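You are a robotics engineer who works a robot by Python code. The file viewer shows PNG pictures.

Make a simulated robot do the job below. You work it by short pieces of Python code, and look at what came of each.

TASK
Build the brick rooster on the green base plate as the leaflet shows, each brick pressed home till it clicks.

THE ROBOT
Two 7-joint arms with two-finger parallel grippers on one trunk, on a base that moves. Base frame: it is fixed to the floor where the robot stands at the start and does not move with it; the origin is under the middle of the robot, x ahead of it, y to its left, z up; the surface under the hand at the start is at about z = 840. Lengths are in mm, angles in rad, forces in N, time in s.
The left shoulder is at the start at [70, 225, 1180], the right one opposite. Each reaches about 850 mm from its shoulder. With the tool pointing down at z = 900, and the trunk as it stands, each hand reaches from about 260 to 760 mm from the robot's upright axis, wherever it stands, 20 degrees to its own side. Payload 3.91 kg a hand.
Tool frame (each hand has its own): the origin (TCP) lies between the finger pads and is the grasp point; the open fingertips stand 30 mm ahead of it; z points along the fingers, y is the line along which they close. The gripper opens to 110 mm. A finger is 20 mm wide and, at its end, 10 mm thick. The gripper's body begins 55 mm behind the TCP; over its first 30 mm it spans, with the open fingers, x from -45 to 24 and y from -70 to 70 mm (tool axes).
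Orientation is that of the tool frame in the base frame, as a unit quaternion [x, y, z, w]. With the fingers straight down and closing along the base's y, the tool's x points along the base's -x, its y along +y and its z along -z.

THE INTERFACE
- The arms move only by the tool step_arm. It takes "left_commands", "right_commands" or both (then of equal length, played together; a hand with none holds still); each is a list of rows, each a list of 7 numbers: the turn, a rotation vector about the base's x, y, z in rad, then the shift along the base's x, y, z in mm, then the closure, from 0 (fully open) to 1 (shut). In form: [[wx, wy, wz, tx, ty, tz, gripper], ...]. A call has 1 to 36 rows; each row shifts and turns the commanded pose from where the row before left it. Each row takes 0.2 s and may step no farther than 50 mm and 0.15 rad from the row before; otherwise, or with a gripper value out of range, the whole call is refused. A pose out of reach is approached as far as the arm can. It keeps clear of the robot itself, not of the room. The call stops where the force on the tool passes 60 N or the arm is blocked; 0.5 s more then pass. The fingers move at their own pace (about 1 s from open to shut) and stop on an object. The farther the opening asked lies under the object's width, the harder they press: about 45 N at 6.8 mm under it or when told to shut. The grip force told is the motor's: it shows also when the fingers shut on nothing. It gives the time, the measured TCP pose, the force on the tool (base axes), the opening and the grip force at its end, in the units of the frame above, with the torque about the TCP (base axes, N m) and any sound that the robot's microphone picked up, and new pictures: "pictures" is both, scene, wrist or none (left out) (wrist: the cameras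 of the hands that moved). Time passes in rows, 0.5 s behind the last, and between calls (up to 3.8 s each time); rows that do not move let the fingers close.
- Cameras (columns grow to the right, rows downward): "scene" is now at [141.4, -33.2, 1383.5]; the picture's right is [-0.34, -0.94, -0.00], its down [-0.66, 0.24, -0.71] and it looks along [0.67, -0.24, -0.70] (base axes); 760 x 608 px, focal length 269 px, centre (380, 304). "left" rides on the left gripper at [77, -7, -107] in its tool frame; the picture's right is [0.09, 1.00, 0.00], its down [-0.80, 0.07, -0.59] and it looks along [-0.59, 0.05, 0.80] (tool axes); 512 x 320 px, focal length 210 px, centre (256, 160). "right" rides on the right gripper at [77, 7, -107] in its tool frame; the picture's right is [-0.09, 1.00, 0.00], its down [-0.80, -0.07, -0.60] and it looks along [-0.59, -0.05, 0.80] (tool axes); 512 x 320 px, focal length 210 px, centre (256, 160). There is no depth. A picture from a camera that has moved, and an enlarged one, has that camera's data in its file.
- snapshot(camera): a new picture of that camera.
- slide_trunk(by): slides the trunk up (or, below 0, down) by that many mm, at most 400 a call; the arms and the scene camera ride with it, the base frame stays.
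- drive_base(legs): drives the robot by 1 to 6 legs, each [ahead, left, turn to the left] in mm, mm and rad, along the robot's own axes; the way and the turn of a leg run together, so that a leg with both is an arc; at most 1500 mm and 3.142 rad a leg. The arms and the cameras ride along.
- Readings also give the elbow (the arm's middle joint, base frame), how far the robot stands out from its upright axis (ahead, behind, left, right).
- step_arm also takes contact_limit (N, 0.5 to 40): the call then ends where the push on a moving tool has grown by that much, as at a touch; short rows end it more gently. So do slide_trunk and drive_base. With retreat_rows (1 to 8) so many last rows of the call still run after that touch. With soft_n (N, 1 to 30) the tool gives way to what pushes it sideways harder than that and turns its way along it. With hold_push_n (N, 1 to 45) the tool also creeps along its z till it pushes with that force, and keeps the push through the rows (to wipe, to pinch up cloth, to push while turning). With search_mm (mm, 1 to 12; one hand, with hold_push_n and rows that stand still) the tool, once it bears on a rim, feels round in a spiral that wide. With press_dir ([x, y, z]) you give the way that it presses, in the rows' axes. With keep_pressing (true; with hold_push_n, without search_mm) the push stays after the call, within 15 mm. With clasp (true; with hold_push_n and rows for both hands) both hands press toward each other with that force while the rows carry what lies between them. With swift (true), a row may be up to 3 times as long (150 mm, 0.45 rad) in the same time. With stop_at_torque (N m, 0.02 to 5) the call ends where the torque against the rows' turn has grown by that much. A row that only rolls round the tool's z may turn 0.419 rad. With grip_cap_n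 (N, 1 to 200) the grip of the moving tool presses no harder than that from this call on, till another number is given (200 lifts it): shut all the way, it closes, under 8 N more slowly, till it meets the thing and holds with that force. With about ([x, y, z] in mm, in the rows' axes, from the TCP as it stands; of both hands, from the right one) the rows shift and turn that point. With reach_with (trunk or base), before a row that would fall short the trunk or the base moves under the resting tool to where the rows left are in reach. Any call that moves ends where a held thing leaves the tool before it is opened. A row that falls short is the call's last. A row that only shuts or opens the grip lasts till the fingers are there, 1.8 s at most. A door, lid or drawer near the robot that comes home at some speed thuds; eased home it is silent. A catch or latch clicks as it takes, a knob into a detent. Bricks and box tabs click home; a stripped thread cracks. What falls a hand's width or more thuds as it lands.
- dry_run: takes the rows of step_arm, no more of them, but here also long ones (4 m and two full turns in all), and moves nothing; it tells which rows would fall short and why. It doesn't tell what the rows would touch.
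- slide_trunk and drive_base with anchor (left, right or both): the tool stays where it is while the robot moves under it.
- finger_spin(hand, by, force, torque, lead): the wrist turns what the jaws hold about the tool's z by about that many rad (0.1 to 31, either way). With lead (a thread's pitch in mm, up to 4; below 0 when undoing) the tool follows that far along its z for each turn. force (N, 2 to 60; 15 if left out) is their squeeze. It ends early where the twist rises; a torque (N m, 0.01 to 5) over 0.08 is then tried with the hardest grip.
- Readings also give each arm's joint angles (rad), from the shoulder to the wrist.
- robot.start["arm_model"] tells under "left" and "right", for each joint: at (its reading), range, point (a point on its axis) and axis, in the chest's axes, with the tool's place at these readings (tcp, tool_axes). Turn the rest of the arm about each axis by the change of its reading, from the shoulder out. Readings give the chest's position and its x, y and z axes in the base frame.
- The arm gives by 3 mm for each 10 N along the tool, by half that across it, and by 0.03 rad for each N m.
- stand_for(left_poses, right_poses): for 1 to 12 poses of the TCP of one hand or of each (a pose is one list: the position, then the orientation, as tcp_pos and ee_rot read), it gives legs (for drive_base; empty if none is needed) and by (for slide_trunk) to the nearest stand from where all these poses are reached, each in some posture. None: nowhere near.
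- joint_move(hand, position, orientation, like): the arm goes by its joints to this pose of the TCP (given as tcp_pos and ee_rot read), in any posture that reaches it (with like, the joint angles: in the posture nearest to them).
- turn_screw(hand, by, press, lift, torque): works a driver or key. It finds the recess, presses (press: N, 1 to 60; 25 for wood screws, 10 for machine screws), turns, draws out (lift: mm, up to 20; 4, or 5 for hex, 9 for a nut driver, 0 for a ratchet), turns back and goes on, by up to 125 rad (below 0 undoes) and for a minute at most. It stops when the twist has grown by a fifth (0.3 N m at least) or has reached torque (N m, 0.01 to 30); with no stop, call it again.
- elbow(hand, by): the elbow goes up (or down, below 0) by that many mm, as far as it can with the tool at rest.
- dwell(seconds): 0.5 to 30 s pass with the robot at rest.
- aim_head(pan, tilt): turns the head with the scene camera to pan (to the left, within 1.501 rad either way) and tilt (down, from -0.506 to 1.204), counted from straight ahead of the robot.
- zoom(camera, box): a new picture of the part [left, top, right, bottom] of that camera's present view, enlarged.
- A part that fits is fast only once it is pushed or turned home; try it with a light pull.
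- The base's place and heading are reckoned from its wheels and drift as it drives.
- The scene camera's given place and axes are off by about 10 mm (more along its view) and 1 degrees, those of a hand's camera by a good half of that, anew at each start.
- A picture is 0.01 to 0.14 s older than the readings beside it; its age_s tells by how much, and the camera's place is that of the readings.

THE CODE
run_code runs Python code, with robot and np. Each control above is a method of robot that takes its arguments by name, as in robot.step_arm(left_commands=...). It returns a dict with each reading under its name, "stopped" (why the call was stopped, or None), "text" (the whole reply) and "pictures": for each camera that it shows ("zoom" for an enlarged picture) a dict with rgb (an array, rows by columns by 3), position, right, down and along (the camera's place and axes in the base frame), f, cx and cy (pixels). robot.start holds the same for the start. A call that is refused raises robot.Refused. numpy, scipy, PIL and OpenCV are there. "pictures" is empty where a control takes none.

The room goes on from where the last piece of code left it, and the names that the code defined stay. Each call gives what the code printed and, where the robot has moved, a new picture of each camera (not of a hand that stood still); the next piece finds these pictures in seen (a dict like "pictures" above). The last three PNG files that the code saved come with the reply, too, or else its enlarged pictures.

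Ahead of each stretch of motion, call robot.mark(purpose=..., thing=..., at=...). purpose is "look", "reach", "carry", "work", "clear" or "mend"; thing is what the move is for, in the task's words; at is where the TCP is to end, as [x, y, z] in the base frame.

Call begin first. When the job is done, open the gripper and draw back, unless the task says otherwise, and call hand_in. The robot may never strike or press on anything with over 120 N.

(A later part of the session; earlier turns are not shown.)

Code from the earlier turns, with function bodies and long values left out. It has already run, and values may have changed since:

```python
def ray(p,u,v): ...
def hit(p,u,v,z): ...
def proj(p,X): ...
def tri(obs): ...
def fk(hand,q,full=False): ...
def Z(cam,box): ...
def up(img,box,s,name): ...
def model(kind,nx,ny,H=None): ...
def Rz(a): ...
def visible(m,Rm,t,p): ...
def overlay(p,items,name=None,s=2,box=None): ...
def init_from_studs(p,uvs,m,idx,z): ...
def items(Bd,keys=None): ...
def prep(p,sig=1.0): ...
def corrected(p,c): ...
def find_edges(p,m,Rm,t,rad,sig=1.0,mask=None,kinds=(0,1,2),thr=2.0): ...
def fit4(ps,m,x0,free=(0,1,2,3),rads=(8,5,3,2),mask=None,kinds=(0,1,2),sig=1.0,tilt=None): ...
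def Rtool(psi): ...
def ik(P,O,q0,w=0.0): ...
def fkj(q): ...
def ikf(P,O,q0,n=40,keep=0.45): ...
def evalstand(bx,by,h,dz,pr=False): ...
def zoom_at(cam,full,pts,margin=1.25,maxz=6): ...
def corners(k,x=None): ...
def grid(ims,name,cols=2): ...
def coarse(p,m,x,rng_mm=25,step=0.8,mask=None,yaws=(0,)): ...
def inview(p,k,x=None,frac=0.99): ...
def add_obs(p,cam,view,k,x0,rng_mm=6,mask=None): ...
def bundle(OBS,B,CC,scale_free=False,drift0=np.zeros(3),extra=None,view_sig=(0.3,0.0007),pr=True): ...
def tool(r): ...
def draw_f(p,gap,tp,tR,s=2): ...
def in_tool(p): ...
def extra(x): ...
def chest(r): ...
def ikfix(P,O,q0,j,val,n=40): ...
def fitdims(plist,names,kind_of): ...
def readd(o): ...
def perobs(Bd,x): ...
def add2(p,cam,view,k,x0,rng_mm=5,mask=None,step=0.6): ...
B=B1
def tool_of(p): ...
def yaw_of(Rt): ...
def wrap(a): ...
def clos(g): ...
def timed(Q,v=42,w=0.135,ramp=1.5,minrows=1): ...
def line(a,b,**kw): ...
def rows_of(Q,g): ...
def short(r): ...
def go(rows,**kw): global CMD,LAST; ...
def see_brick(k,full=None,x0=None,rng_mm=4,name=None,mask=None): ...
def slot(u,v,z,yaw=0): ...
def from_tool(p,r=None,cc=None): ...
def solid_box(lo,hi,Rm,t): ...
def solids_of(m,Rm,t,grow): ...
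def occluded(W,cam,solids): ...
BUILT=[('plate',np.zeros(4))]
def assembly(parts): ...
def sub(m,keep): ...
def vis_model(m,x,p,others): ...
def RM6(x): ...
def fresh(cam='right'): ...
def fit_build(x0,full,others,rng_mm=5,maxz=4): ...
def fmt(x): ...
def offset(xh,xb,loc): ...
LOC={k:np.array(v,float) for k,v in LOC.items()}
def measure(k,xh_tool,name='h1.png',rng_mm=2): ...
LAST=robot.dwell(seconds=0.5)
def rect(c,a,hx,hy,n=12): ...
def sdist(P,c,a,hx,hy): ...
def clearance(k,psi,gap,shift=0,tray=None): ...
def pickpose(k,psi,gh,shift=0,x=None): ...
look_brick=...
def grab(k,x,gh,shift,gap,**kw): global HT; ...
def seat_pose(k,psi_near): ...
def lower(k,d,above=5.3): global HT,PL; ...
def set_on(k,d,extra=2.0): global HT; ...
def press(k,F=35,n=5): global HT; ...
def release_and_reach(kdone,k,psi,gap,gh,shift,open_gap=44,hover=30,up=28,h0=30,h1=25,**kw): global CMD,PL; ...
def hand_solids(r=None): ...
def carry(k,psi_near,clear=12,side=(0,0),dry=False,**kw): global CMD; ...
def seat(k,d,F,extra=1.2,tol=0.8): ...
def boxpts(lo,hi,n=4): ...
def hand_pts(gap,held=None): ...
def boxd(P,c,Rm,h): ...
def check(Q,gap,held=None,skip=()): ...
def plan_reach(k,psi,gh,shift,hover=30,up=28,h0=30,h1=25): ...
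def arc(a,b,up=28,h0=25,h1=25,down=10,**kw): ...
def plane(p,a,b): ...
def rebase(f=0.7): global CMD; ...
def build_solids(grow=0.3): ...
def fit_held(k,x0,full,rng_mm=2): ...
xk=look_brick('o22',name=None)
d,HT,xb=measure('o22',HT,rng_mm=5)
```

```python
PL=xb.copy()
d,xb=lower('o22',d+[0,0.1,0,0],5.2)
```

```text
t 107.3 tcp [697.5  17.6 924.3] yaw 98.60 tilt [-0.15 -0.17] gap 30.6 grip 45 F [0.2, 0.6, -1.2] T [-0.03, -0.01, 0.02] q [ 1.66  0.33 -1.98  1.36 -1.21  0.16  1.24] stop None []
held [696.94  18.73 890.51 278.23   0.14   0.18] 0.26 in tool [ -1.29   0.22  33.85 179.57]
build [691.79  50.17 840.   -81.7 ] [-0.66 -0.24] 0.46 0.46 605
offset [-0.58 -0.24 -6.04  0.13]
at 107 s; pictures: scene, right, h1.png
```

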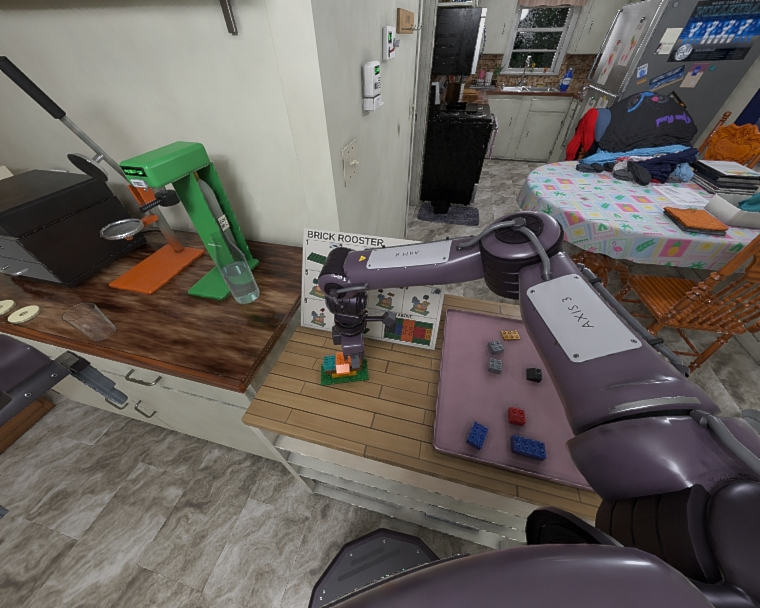

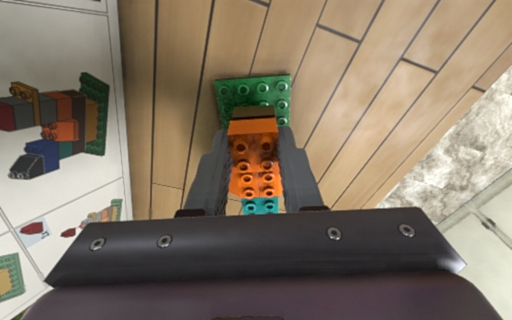

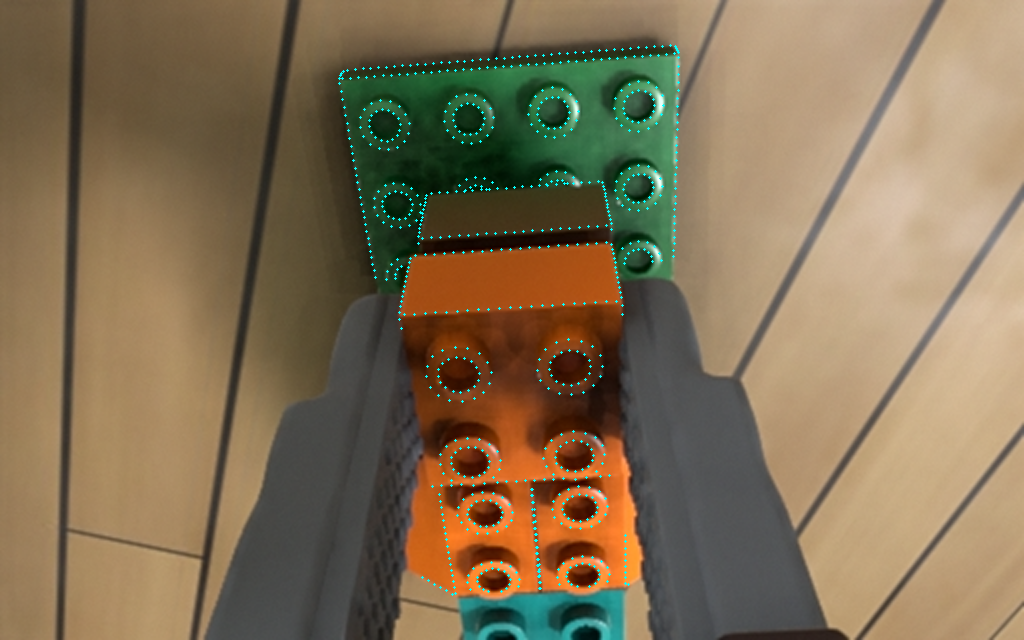

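```python
d,xb,ck=seat('o22',np.array([-0.7,-0.1,-6.1,np.radians(0.05)]),26)
```

```text
t 108.6 tcp [698.1  16.9 922.4] yaw 98.60 tilt [-0.15 -0.17] gap 30.6 grip 45 F [0.1, -0.8, 7.9] T [-0.05, 0.03, -0.01] q [ 1.65  0.33 -1.99  1.35 -1.2   0.15  1.24] stop None []
held [697.55  18.07 888.56 278.25   0.16   0.17] 0.26 in tool [ -1.31   0.22  33.88 179.58]
build [693.12  49.1  841.75 -81.78] [-0.76  0.06] 0.44 0.49 572
offset [ 0.1  -0.63 -2.36  0.04]
t 109.7 tcp [697.5  18.6 916.9] yaw 98.76 tilt [-0.24 -0.1 ] gap 30.6 grip 45 F [-2.8, -4.7, 27.5] T [-0.11, 0.2, 0.06] q [ 1.64  0.32 -1.99  1.33 -1.2   0.16  1.22] stop None ['heard: click']
held [696.89  19.69 883.07 278.44  -0.03   0.24] 0.25 in tool [ -1.23   0.2   33.86 179.55]
build [692.36  50.9  839.14 -81.61] [-0.5   0.07] 0.45 0.48 516
offset [ 0.06 -0.48  0.5   0.08]
at 110 s; pictures: scene, right, h1.png
```

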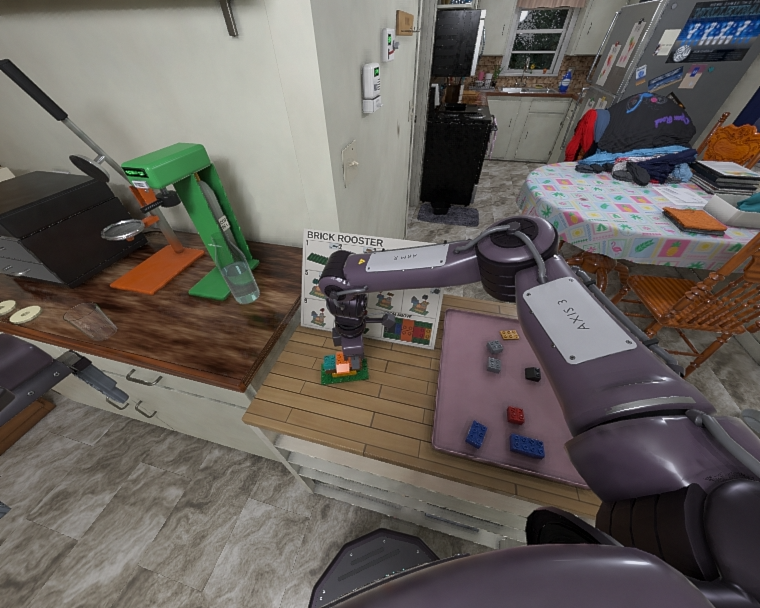

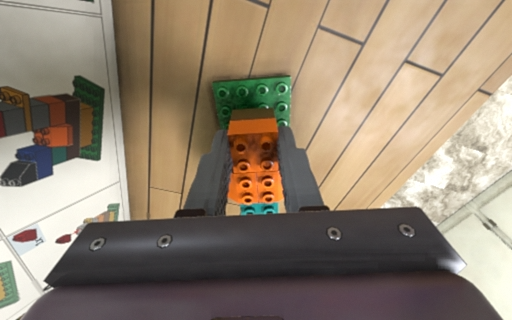

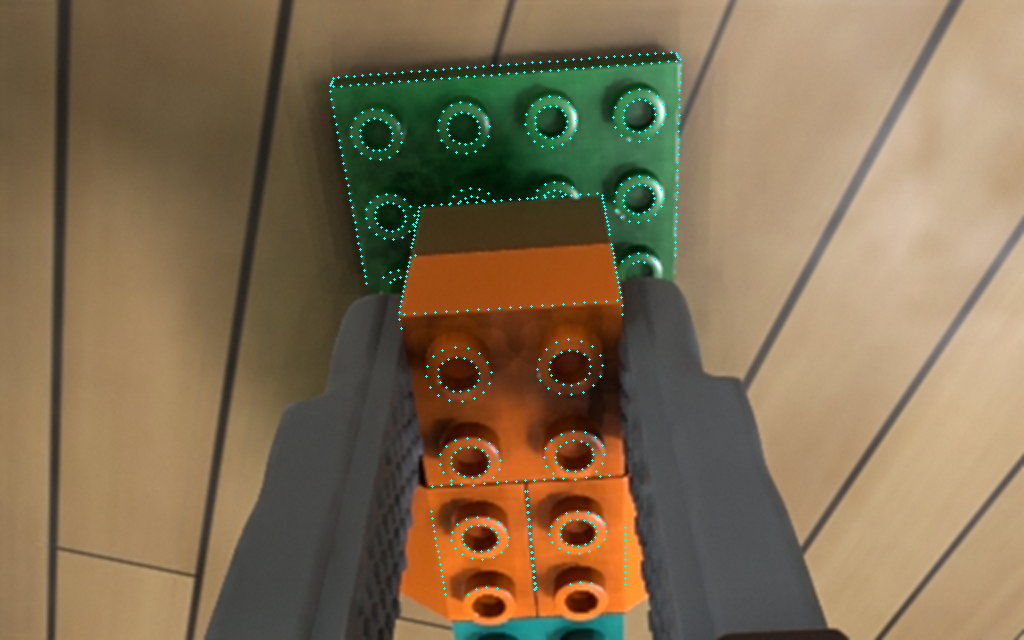

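```python
PL=np.array([692.0,50.3,840.2,np.radians(-81.75)]);BUILT.append(('o22',LOC['o22']))
check(plan_reach('b23',147.6,34.5,7,up=30,h0=25,h1=22),48,skip=('b23','o22'))
xk=release_and_reach('o22','b23',147.6,48,34.5,7,up=30,h0=25,h1=22,open_gap=44)
```

```text
clear [((3.2, 0.0), 'B_os1'), ((3.4, 0.0), 'B_os2'), ((7.2, 0.2), 'B_brown'), ((18.6, 0.0), 'B_y24'), ((29.5, 13.0), 'b24'), ((36.1, 0.0), 'B_teal')] leaflet (85.9, 0.0) zmax 955.0
12 [697.5   18.6  916.9   98.76] -> [ 532.88 -269.29  909.74  147.62] every row is in reach
t 110.8 tcp [697.4  18.6 916.4] yaw 98.76 tilt [-0.15 -0.17] gap 44.7 grip 0 F [-0.1, 0.2, 0.4] T [-0.02, 0.02, -0.03] q [ 1.64  0.33 -1.98  1.35 -1.2   0.15  1.23] stop None []
t 114.4 tcp [ 533.4 -269.8  908.8] yaw 147.70 tilt [-0.11  0.03] gap 47.6 grip 0 F [-0.3, 0.1, -0.2] T [-0.02, -0.02, 0.01] q [ 1.74  1.49 -2.17  2.33 -1.24 -0.28  0.14] stop None []
b23 [ 527.8  -267.35  844.82  -32.33] vs map [ 0.83 -1.81 -0.41  0.05] 0.32 334
at 114 s; pictures: scene, right, h1.png
```

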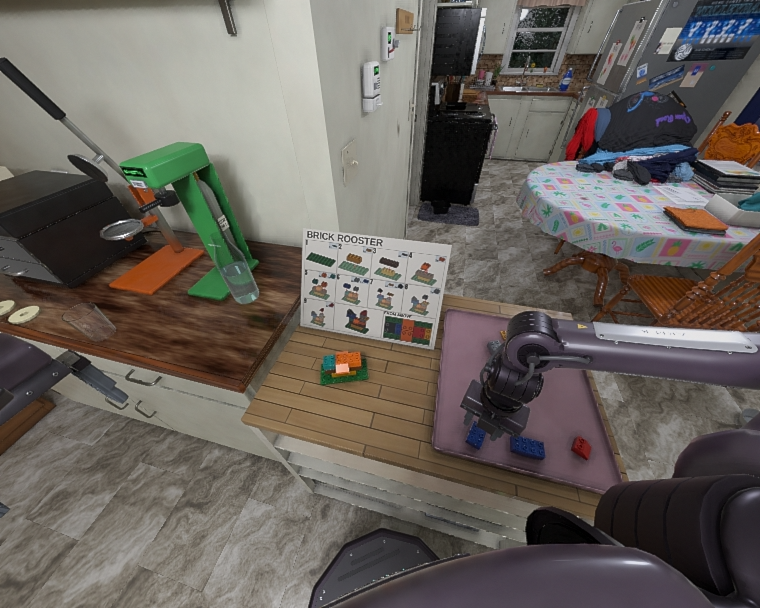

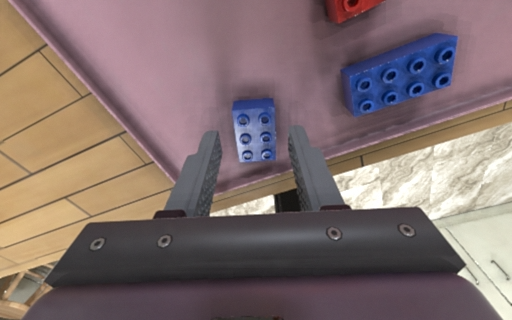

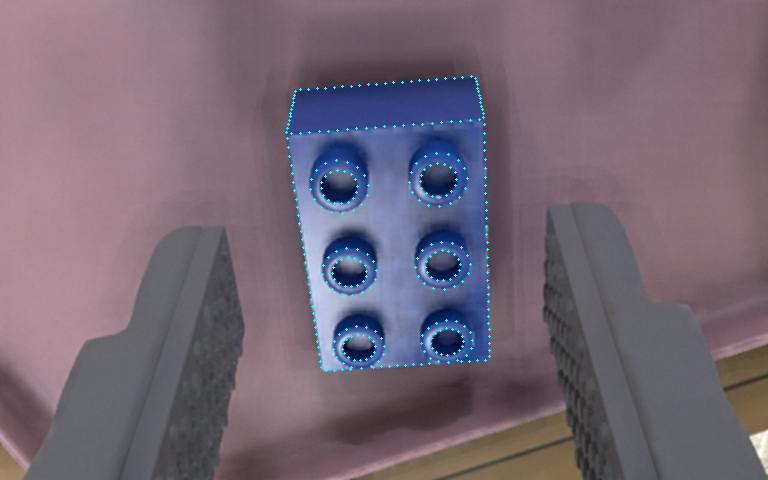

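```python
xk=look_brick('b23',name=None)
grab('b23',xk,34.5,7,46)
if 28<LAST['right_finger_gap']<33:
    rebase(0.5)
    kw=dict(side=(-0.5,0),up=28,h0=30,h1=25,down=12,ramp=2.8)
    Q=carry('b23',98,dry=True,**kw);check(Q,31,'b23')
    _=carry('b23',98,**kw)
```

```text
b23 [ 527.8  -267.35  844.83  -32.34] vs map [ 0.83 -1.82 -0.4   0.04] 0.32 334
move [  0.47  -1.04 -29.47   0.34]
t 116.2 tcp [ 533.6 -269.4  880.9] yaw 148.09 tilt [-0.11  0.03] gap 30.4 grip 45 F [-0.4, 0.3, 1.9] T [0.03, 0.02, 0.02] q [ 1.67  1.45 -2.2   2.27 -1.13 -0.33  0.08] stop None []
held [ 527.56 -265.89  845.49  -32.38    0.07    0.27] 0.32 in tool [ -6.84   0.16  35.42 179.49]
14 [ 533.48 -269.86  880.58  147.96] -> [687.39  83.65 951.22  98.76] every row is in reach
clear [((7.6, 14.0), 'B_os1'), ((7.6, 14.0), 'B_os2'), ((7.6, 14.0), 'B_teal'), ((25.3, 10.5), 'B_o22'), ((26.8, 14.0), 'B_brown'), ((37.3, 0.0), 'b24')] leaflet (124.2, 14.0) zmax 970.0
14 [ 533.48 -269.86  880.58  147.96] -> [687.39  83.65 951.22  98.76] every row is in reach
t 120.0 tcp [687.3  81.4 951.5] yaw 98.92 tilt [-0.24 -0.1 ] gap 30.4 grip 45 F [0.1, 0.0, -0.3] T [0.02, 0.0, -0.03] q [ 1.7   0.14 -1.99  1.22 -1.24  0.26  1.29] stop None []
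at 120 s; pictures: scene, right, h2.png
```

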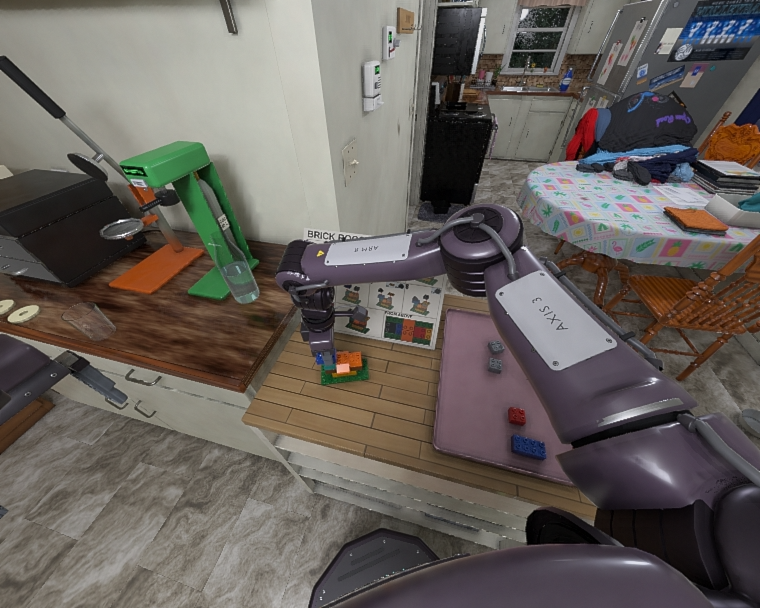

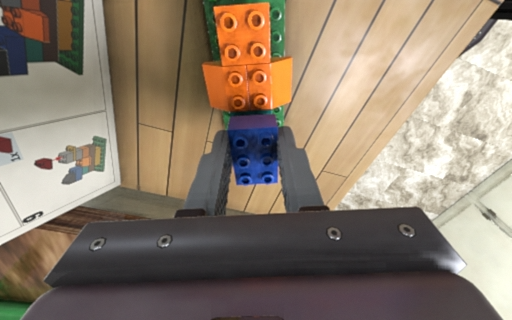

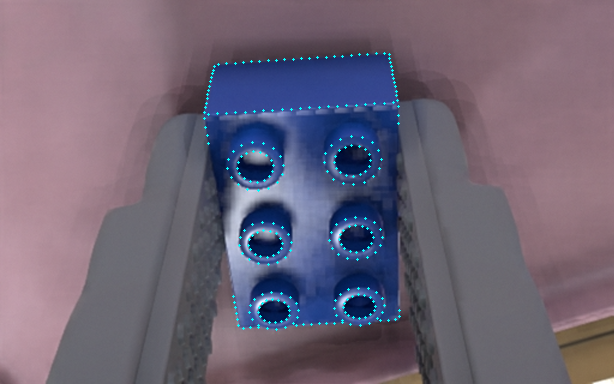

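```python
d,HT,xb=measure('b23',HT,rng_mm=5)
```

```text
held [685.75  87.87 916.12 278.5   -0.38   0.48] 0.27 in tool [ -6.83   0.16  35.48 179.5 ]
build [693.28  50.2  840.79 -81.61] [-0.19 -0.07] 0.44 0.42 870
offset [  1.5    1.71 -11.62  -0.03]
at 120 s; pictures: h1.png
```

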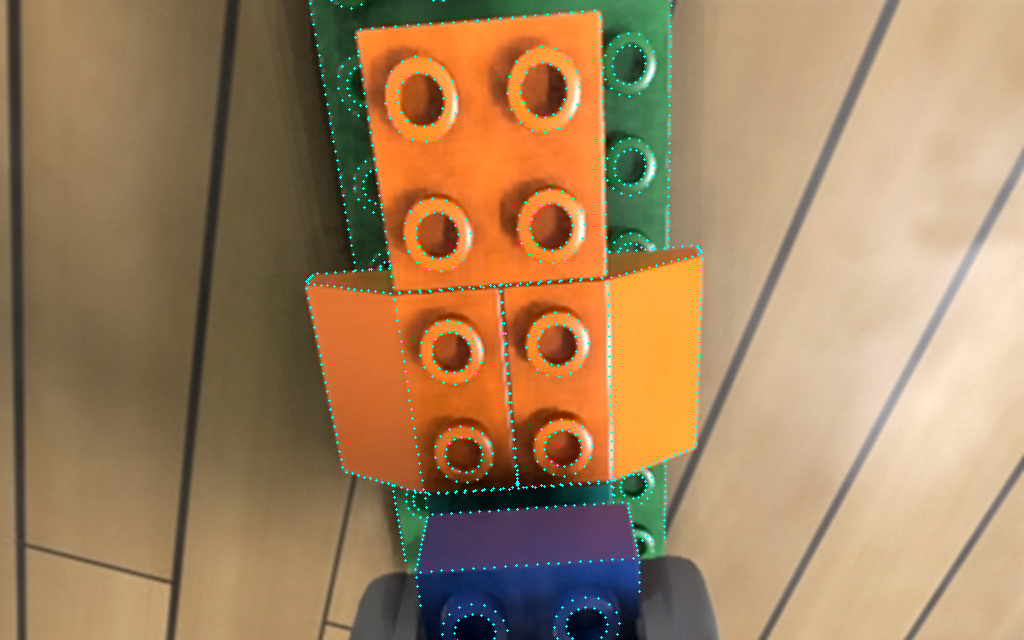

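```python
PL=xb.copy()
d,xb=lower('b23',d+[-0.3,0.2,0,0],5.0)
```

```text
t 120.8 tcp [688.4  83.4 944.3] yaw 98.92 tilt [-0.24 -0.1 ] gap 30.4 grip 45 F [0.3, 0.4, 0.3] T [-0.04, 0.0, 0.02] q [ 1.69  0.12 -1.99  1.19 -1.23  0.26  1.29] stop None []
held [686.85  89.87 908.92 278.48  -0.37   0.47] 0.26 in tool [ -6.82   0.16  35.47 179.5 ]
build [693.13  50.34 839.89 -81.58] [-0.12 -0.1 ] 0.47 0.43 841
offset [ 0.24 -0.14 -5.34  0.  ]
at 121 s; pictures: scene, right, h1.png
```

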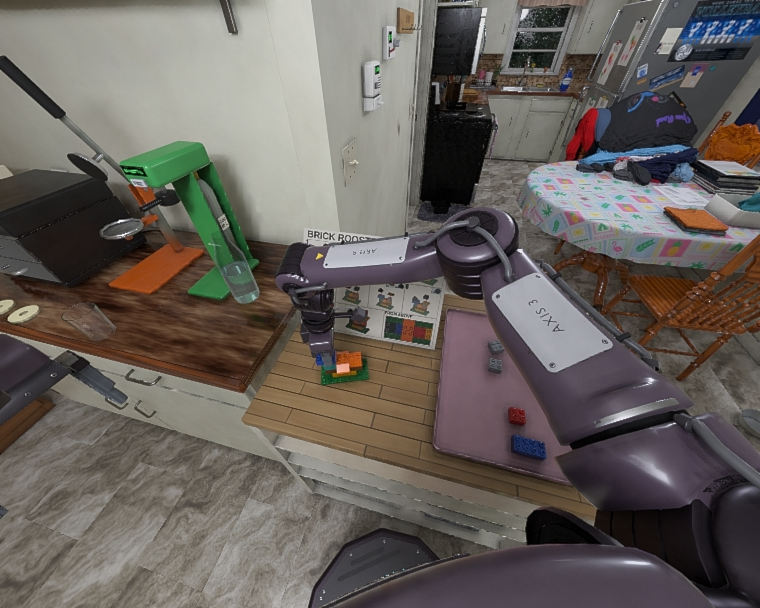

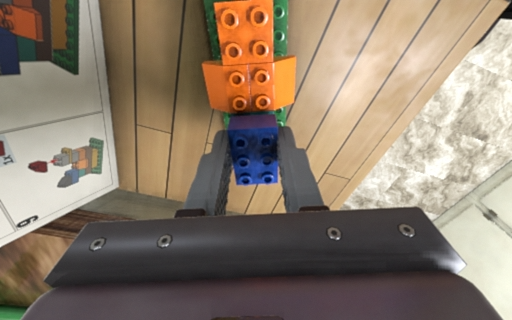

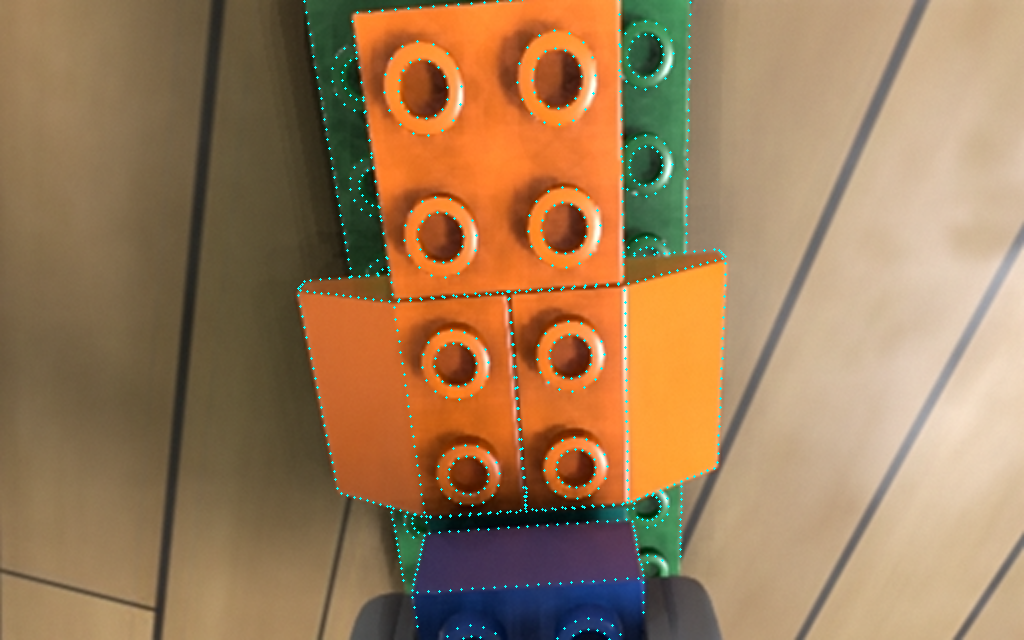

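```python
d,xb,ck=seat('b23',np.array([0.0,0.0,-5.4,0]),26)
```

```text
t 122.0 tcp [686.8  83.7 942.8] yaw 98.92 tilt [-0.24 -0.1 ] gap 30.4 grip 45 F [0.7, -1.7, 6.3] T [-0.04, 0.03, -0.02] q [ 1.68  0.12 -2.    1.18 -1.23  0.26  1.28] stop None []
held [685.24  90.2  907.39 278.49  -0.37   0.52] 0.28 in tool [ -6.86   0.16  35.52 179.5 ]
build [691.43  50.03 841.65 -81.46] [-0.21 -0.03] 0.45 0.44 824
offset [ 0.07 -0.81 -2.02  0.11]
at 122 s; pictures: scene, right, h1.png
```

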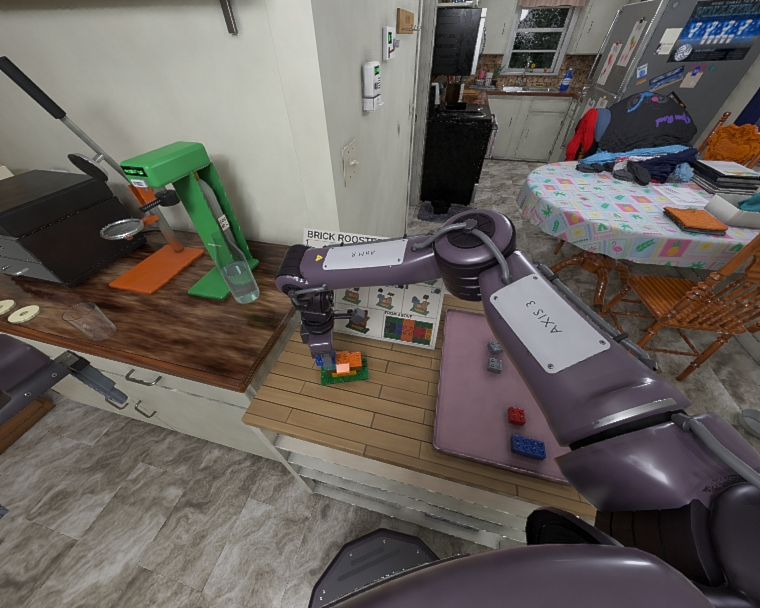

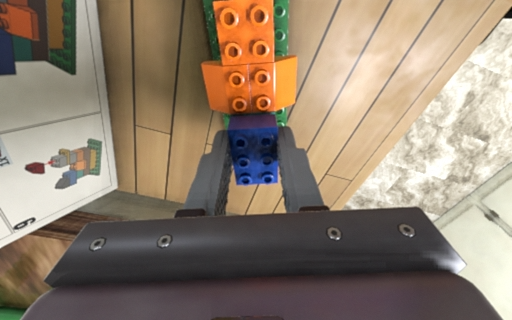

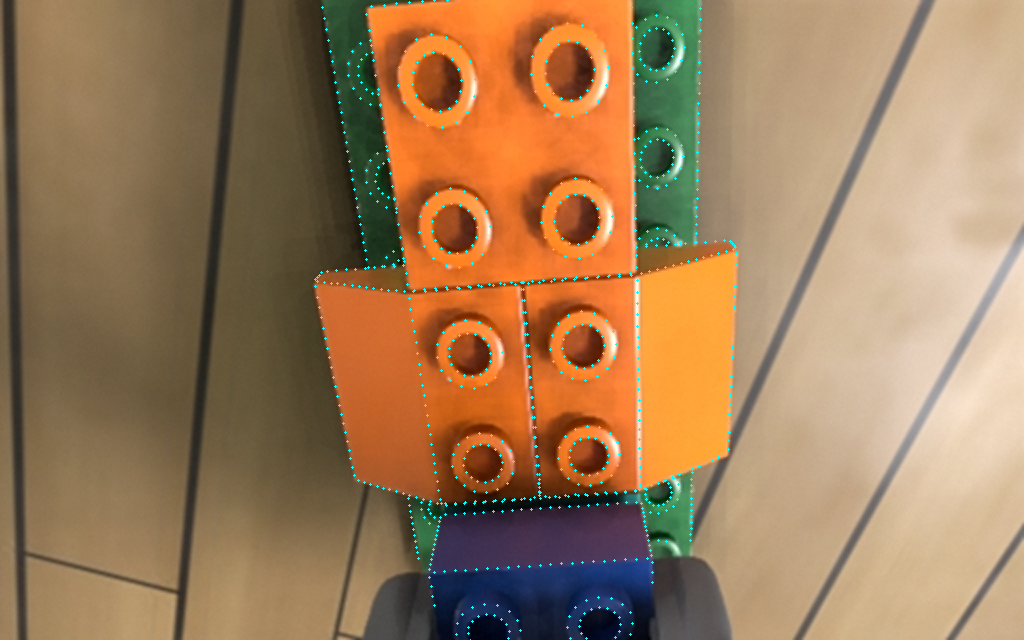

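```python
d,xb,ck=press('b23',26,4)
```

```text
t 123.1 tcp [686.7  85.2 938.4] yaw 98.76 tilt [-0.15 -0.17] gap 30.4 grip 45 F [-2.5, -3.0, 27.4] T [-0.15, 0.19, 0.05] q [ 1.67  0.11 -2.    1.16 -1.22  0.26  1.27] stop None ['heard: click']
held [685.25  91.53 903.1  278.33  -0.51   0.34] 0.3 in tool [ -7.36   0.13  36.09 179.58]
build [691.33  51.56 840.35 -81.7 ] [-0.58 -0.04] 0.43 0.41 774
offset [ 0.19 -1.2   1.65 -0.05]
at 123 s; pictures: scene, right, h1.png
```

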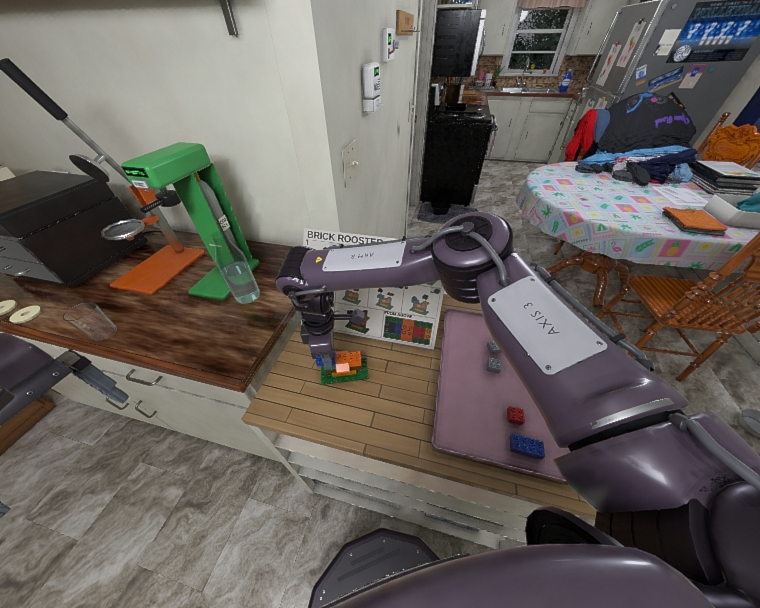

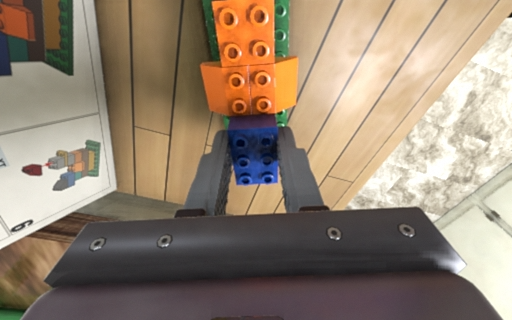

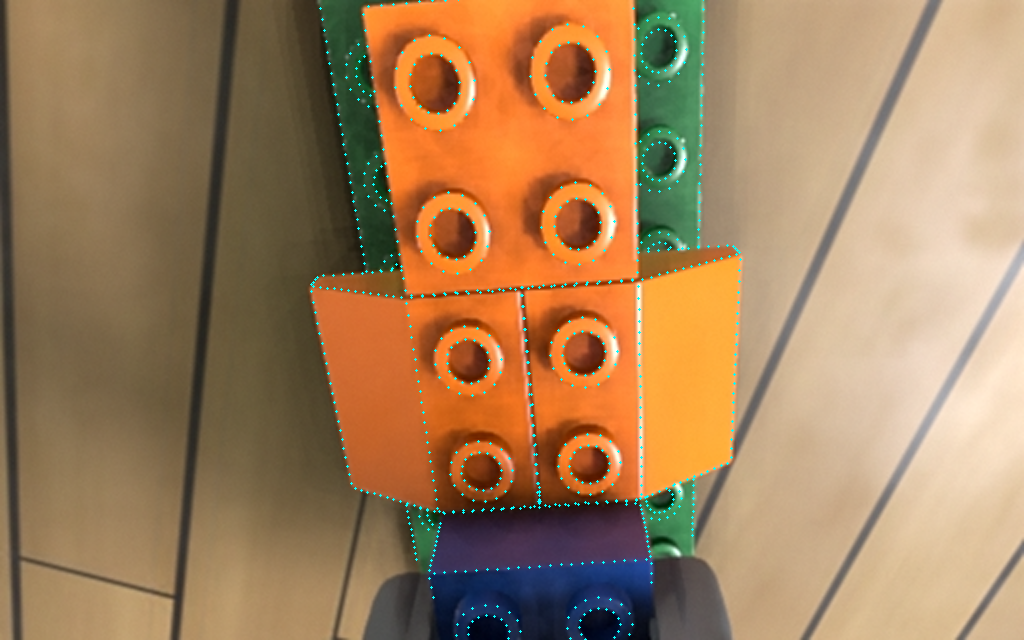

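```python
def seat(k,d,F,extra=1.2,tol=1.15):
    d,xb=set_on(k,d,extra)
    if d[2]>-3.1 and np.hypot(d[0],d[1])<tol: return press(k,F,4)
    return d,xb,False
PL=np.array([692.2,50.4,840.4,np.radians(-81.6)]);BUILT.append(('b23',LOC['b23']));B['g1'][3]=np.radians(-107.2)
check(plan_reach('g1',72.8,34.5,0,up=30,h0=22,h1=28),44,skip=('b23','g1'))
xk=release_and_reach('b23','g1',72.8,44,34.5,0,up=30,h0=22,h1=28,open_gap=44)
```

```text
clear [((4.3, 15.0), 'g2'), ((5.7, 0.0), 'B_teal'), ((9.2, 0.0), 'B_os2'), ((9.5, 0.0), 'B_os1'), ((20.0, 0.0), 'B_brown'), ((33.4, 4.2), 'B_o22')] leaflet (53.8, 10.2) zmax 974.0
14 [686.7   85.2  938.4   98.76] -> [ 708.96 -356.98  909.74   72.8 ] every row is in reach
t 124.2 tcp [686.8  84.9 938.2] yaw 98.92 tilt [ 0.01 -0.16] gap 44.5 grip 0 F [0.4, 0.3, 0.1] T [0.01, -0.02, -0.01] q [ 1.67  0.12 -1.99  1.18 -1.23  0.24  1.28] stop None []
t 128.2 tcp [ 709.9 -357.7  909.4] yaw 73.01 tilt [-0.25 -0.04] gap 44.5 grip 0 F [0.6, 0.3, 0.4] T [-0.02, -0.02, 0.02] q [ 1.81  1.32 -2.18  1.65 -1.19  0.03  0.96] stop None []
g1 [ 708.72 -357.26  845.41 -107.25] vs map [-0.24 -0.28  0.18 -0.05] 0.26 253
at 128 s; pictures: scene, right, h1.png
```

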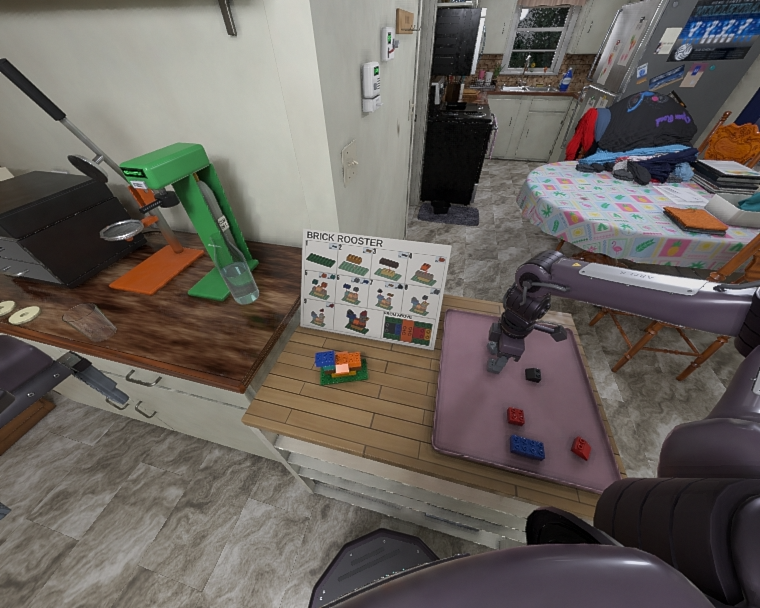

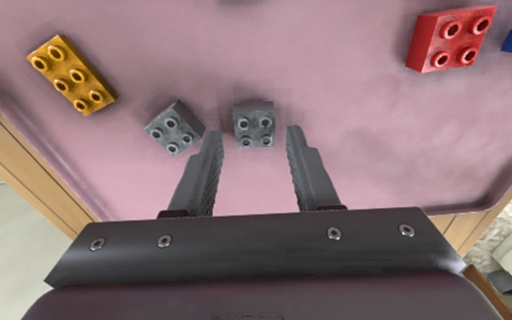

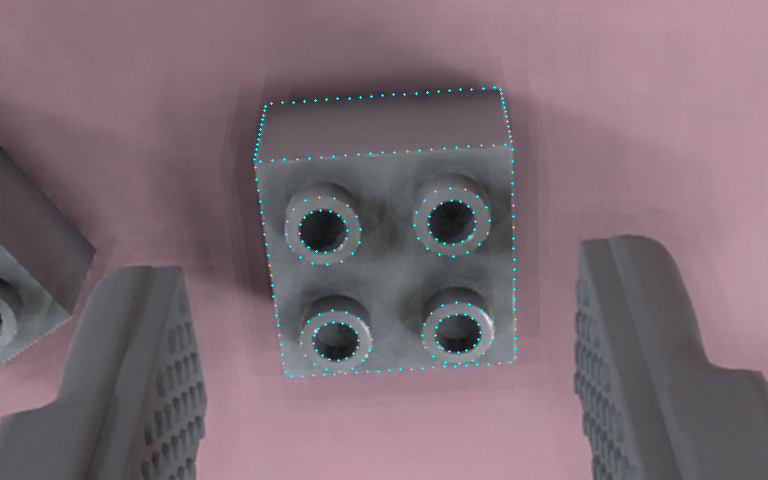

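```python
xk=look_brick('g1',name=None)
grab('g1',xk,34.5,0,41)
if 28<LAST['right_finger_gap']<33:
    rebase(0.5)
    kw=dict(side=(0,0),up=30,h0=35,h1=20,down=10,ramp=2.8)
    Q=carry('g1',98,dry=True,**kw);check(Q,31,'g1')
    _=carry('g1',98,**kw)
```

```text
g1 [ 708.73 -357.25  845.39 -107.25] vs map [-0.23 -0.27  0.16 -0.05] 0.27 253
move [ -0.88   0.36 -29.51   0.12]
t 130.1 tcp [ 708.7 -358.   880.6] yaw 72.91 tilt [-0.16  0.02] gap 30.9 grip 45 F [0.6, -0.3, 0.8] T [0.02, 0.01, 0.03] q [ 1.73  1.29 -2.19  1.61 -1.1   0.02  0.96] stop None []
held [ 708.35 -357.87  846.02 -107.31    0.12    0.22] 0.3 in tool [ -0.04   0.19  34.62 179.64]
13 [ 708.39 -357.31  880.41   72.92] -> [697.07  18.73 950.62  98.76] every row is in reach
clear [((7.6, 13.0), 'B_o22'), ((7.6, 13.0), 'B_os1'), ((7.6, 13.0), 'B_os2'), ((10.8, 0.0), 'g2'), ((26.8, 13.0), 'B_brown'), ((32.2, 13.0), 'B_b23')] leaflet (53.7, 4.8) zmax 966.0
13 [ 708.39 -357.31  880.41   72.92] -> [697.07  18.73 950.62  98.76] every row is in reach
t 133.8 tcp [698.4  20.  947.5] yaw 98.51 tilt [-0.07 -0.09] gap 30.9 grip 45 F [0.3, -0.5, -0.4] T [0.0, -0.03, 0.0] q [ 1.71  0.33 -1.99  1.38 -1.23  0.2   1.26] stop None []
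at 134 s; pictures: scene, right, h2.png
```

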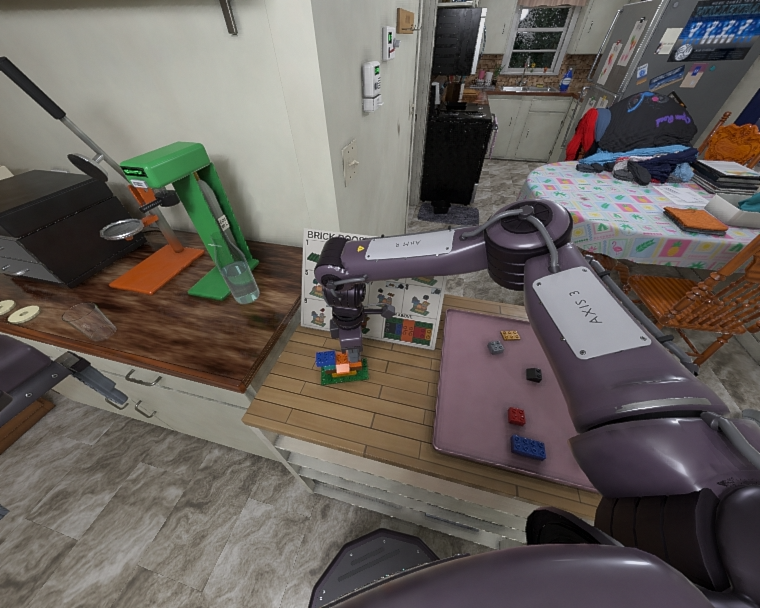

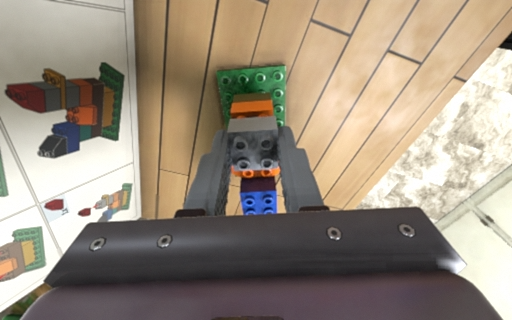

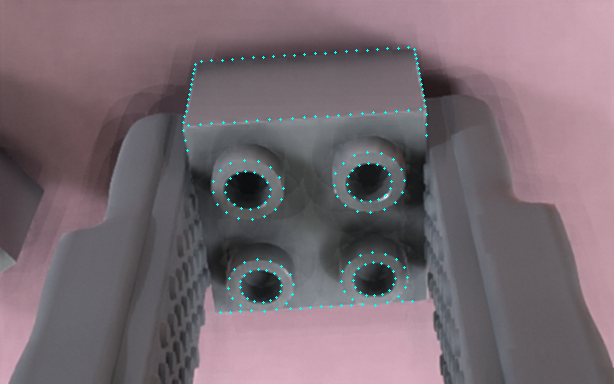

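```python
d,HT,xb=measure('g1',HT,rng_mm=5)
```

```text
held [698.08  19.95 913.11 278.29   0.27   0.12] 0.25 in tool [ -0.04   0.24  34.51 179.74]
build [694.01  50.82 839.44 -81.38] [-0.72 -0.2 ] 0.45 0.41 671
offset [ 0.69 -0.77 -9.95  0.36]
at 134 s; pictures: h1.png
```

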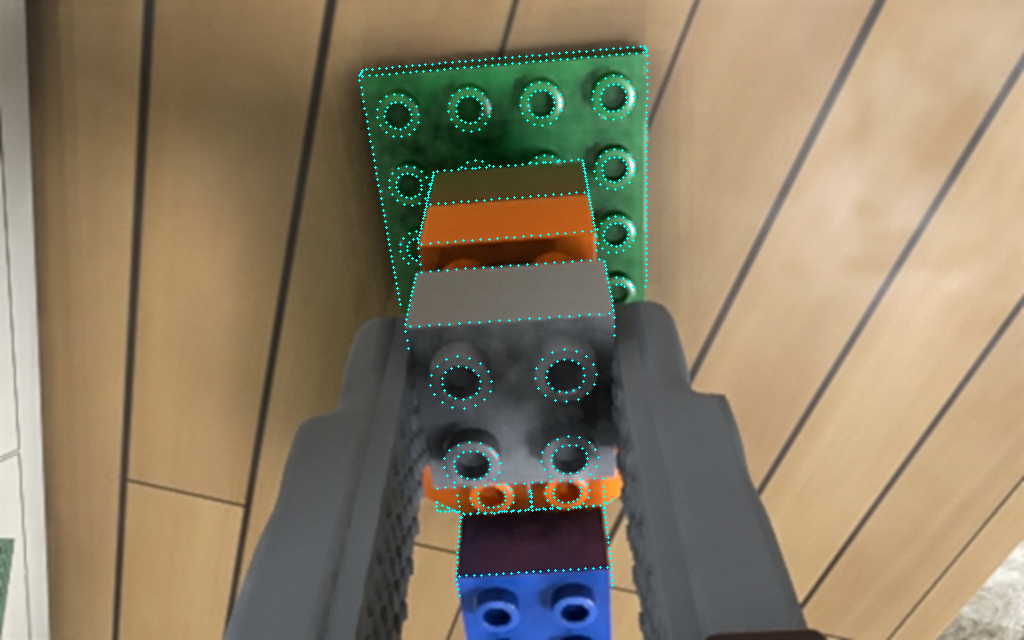

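```python
PL=xb.copy()
def aim(d,psi):
    f=np.array([np.cos(np.radians(psi)),np.sin(np.radians(psi))]);e=d.copy();e[:2]+=0.45*f-[0.2,0.4];e[3]*=0.6;return e
d,xb=lower('g1',aim(d,98),5.0)
e=aim(d,98);print(fmt(e))
if np.hypot(e[0],e[1])<1.0: d,xb,ck=seat('g1',e,26)
```

```text
t 134.7 tcp [698.4  18.2 944.9] yaw 99.17 tilt [-0.15 -0.17] gap 30.9 grip 45 F [-0.2, -0.2, -0.2] T [-0.03, -0.03, -0.01] q [ 1.71  0.33 -2.01  1.38 -1.21  0.2   1.25] stop None []
held [698.02  18.14 910.51 278.95   0.26   0.25] 0.24 in tool [ -0.09   0.21  34.52 179.67]
build [693.25  50.72 841.17 -81.36] [-0.75 -0.17] 0.46 0.42 645
offset [-0.04  0.93 -5.61 -0.21]
[-0.3   0.98 -5.61 -0.12]
at 135 s; pictures: scene, right, h1.png
```

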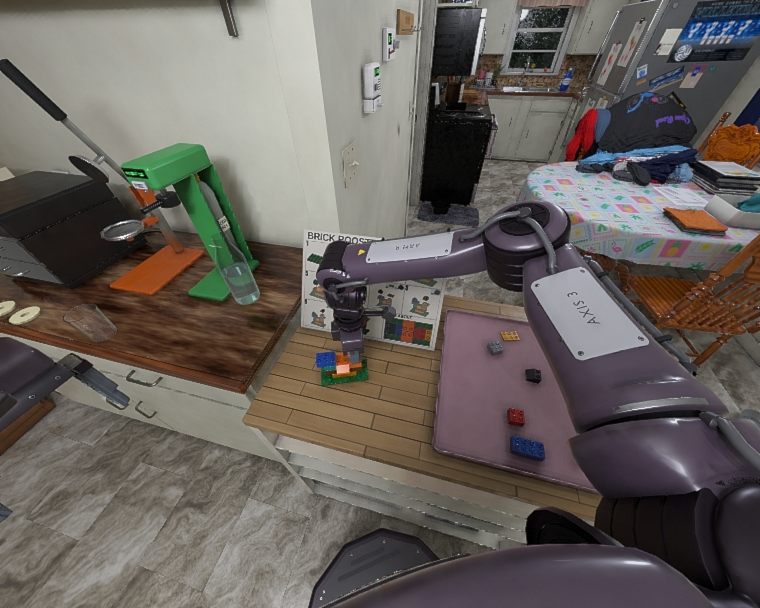

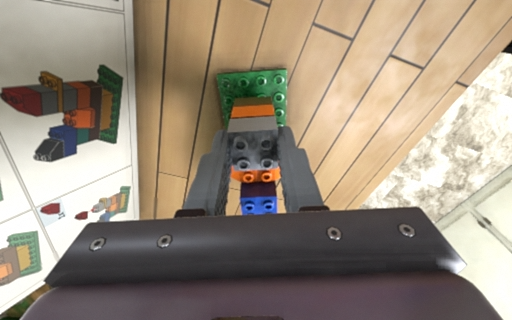

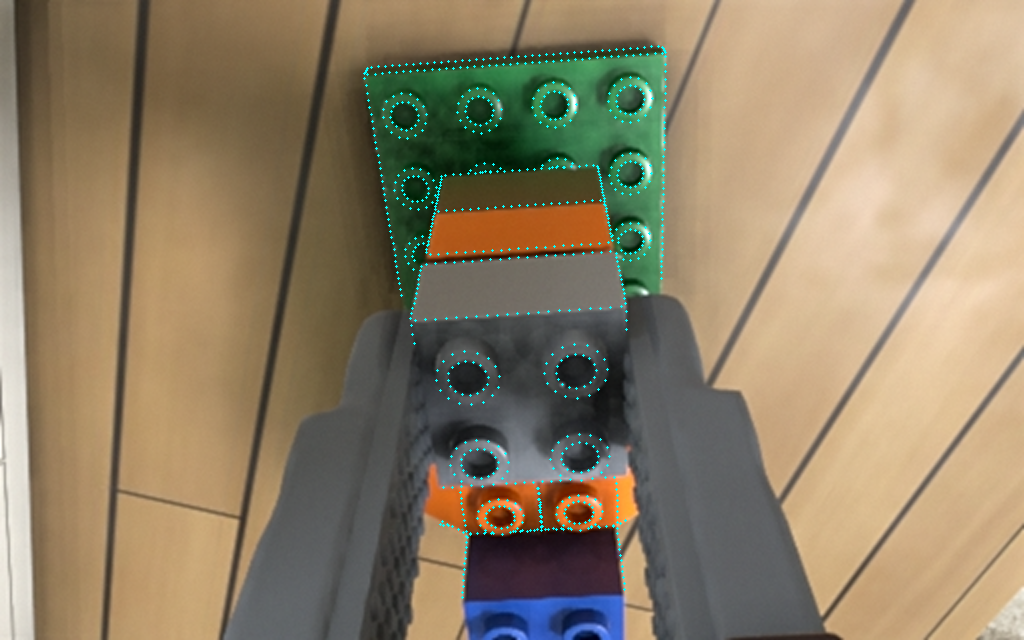

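```python
d,HT,xb=measure('g1',HT,None);e=aim(d,98);print(fmt(e))
if np.hypot(e[0],e[1])<1.4: d,xb,ck=seat('g1',e,26)
```

```text
held [698.02  18.13 910.51 278.94   0.26   0.24] 0.22 in tool [ -0.08   0.21  34.51 179.66]
build [693.25  50.73 841.16 -81.36] [-0.74 -0.18] 0.46 0.43 642
offset [-0.04  0.95 -5.63 -0.2 ]
[-0.3   1.   -5.63 -0.12]
t 135.9 tcp [696.7  20.3 941. ] yaw 98.92 tilt [ 0.17 -0.15] gap 30.9 grip 45 F [-0.4, 0.1, 8.4] T [0.0, 0.04, -0.03] q [ 1.7   0.33 -2.01  1.38 -1.2   0.19  1.25] stop None []
held [696.51  20.23 906.63 278.74   0.27  -0.1 ] 0.24 in tool [ -0.03   0.34  34.42 179.91]
build [691.9   51.01 840.37 -81.24] [-0.72 -0.32] 0.44 0.42 631
offset [ 0.31 -0.81 -2.61 -0.07]
t 136.9 tcp [697.   19.2 937.4] yaw 98.92 tilt [ 0.1  -0.24] gap 30.9 grip 45 F [-1.2, -2.1, 26.0] T [-0.13, 0.12, 0.0] q [ 1.69  0.32 -2.01  1.35 -1.2   0.19  1.24] stop None ['heard: click']
held [696.76  19.17 902.94 278.68   0.27   0.03] 0.26 in tool [ -0.14   0.29  34.53 179.78]
build [692.17  49.86 839.98 -81.32] [-0.74 -0.31] 0.47 0.42 628
offset [ 0.24 -0.92  0.71 -0.01]
at 137 s; pictures: scene, right, h1.png
```

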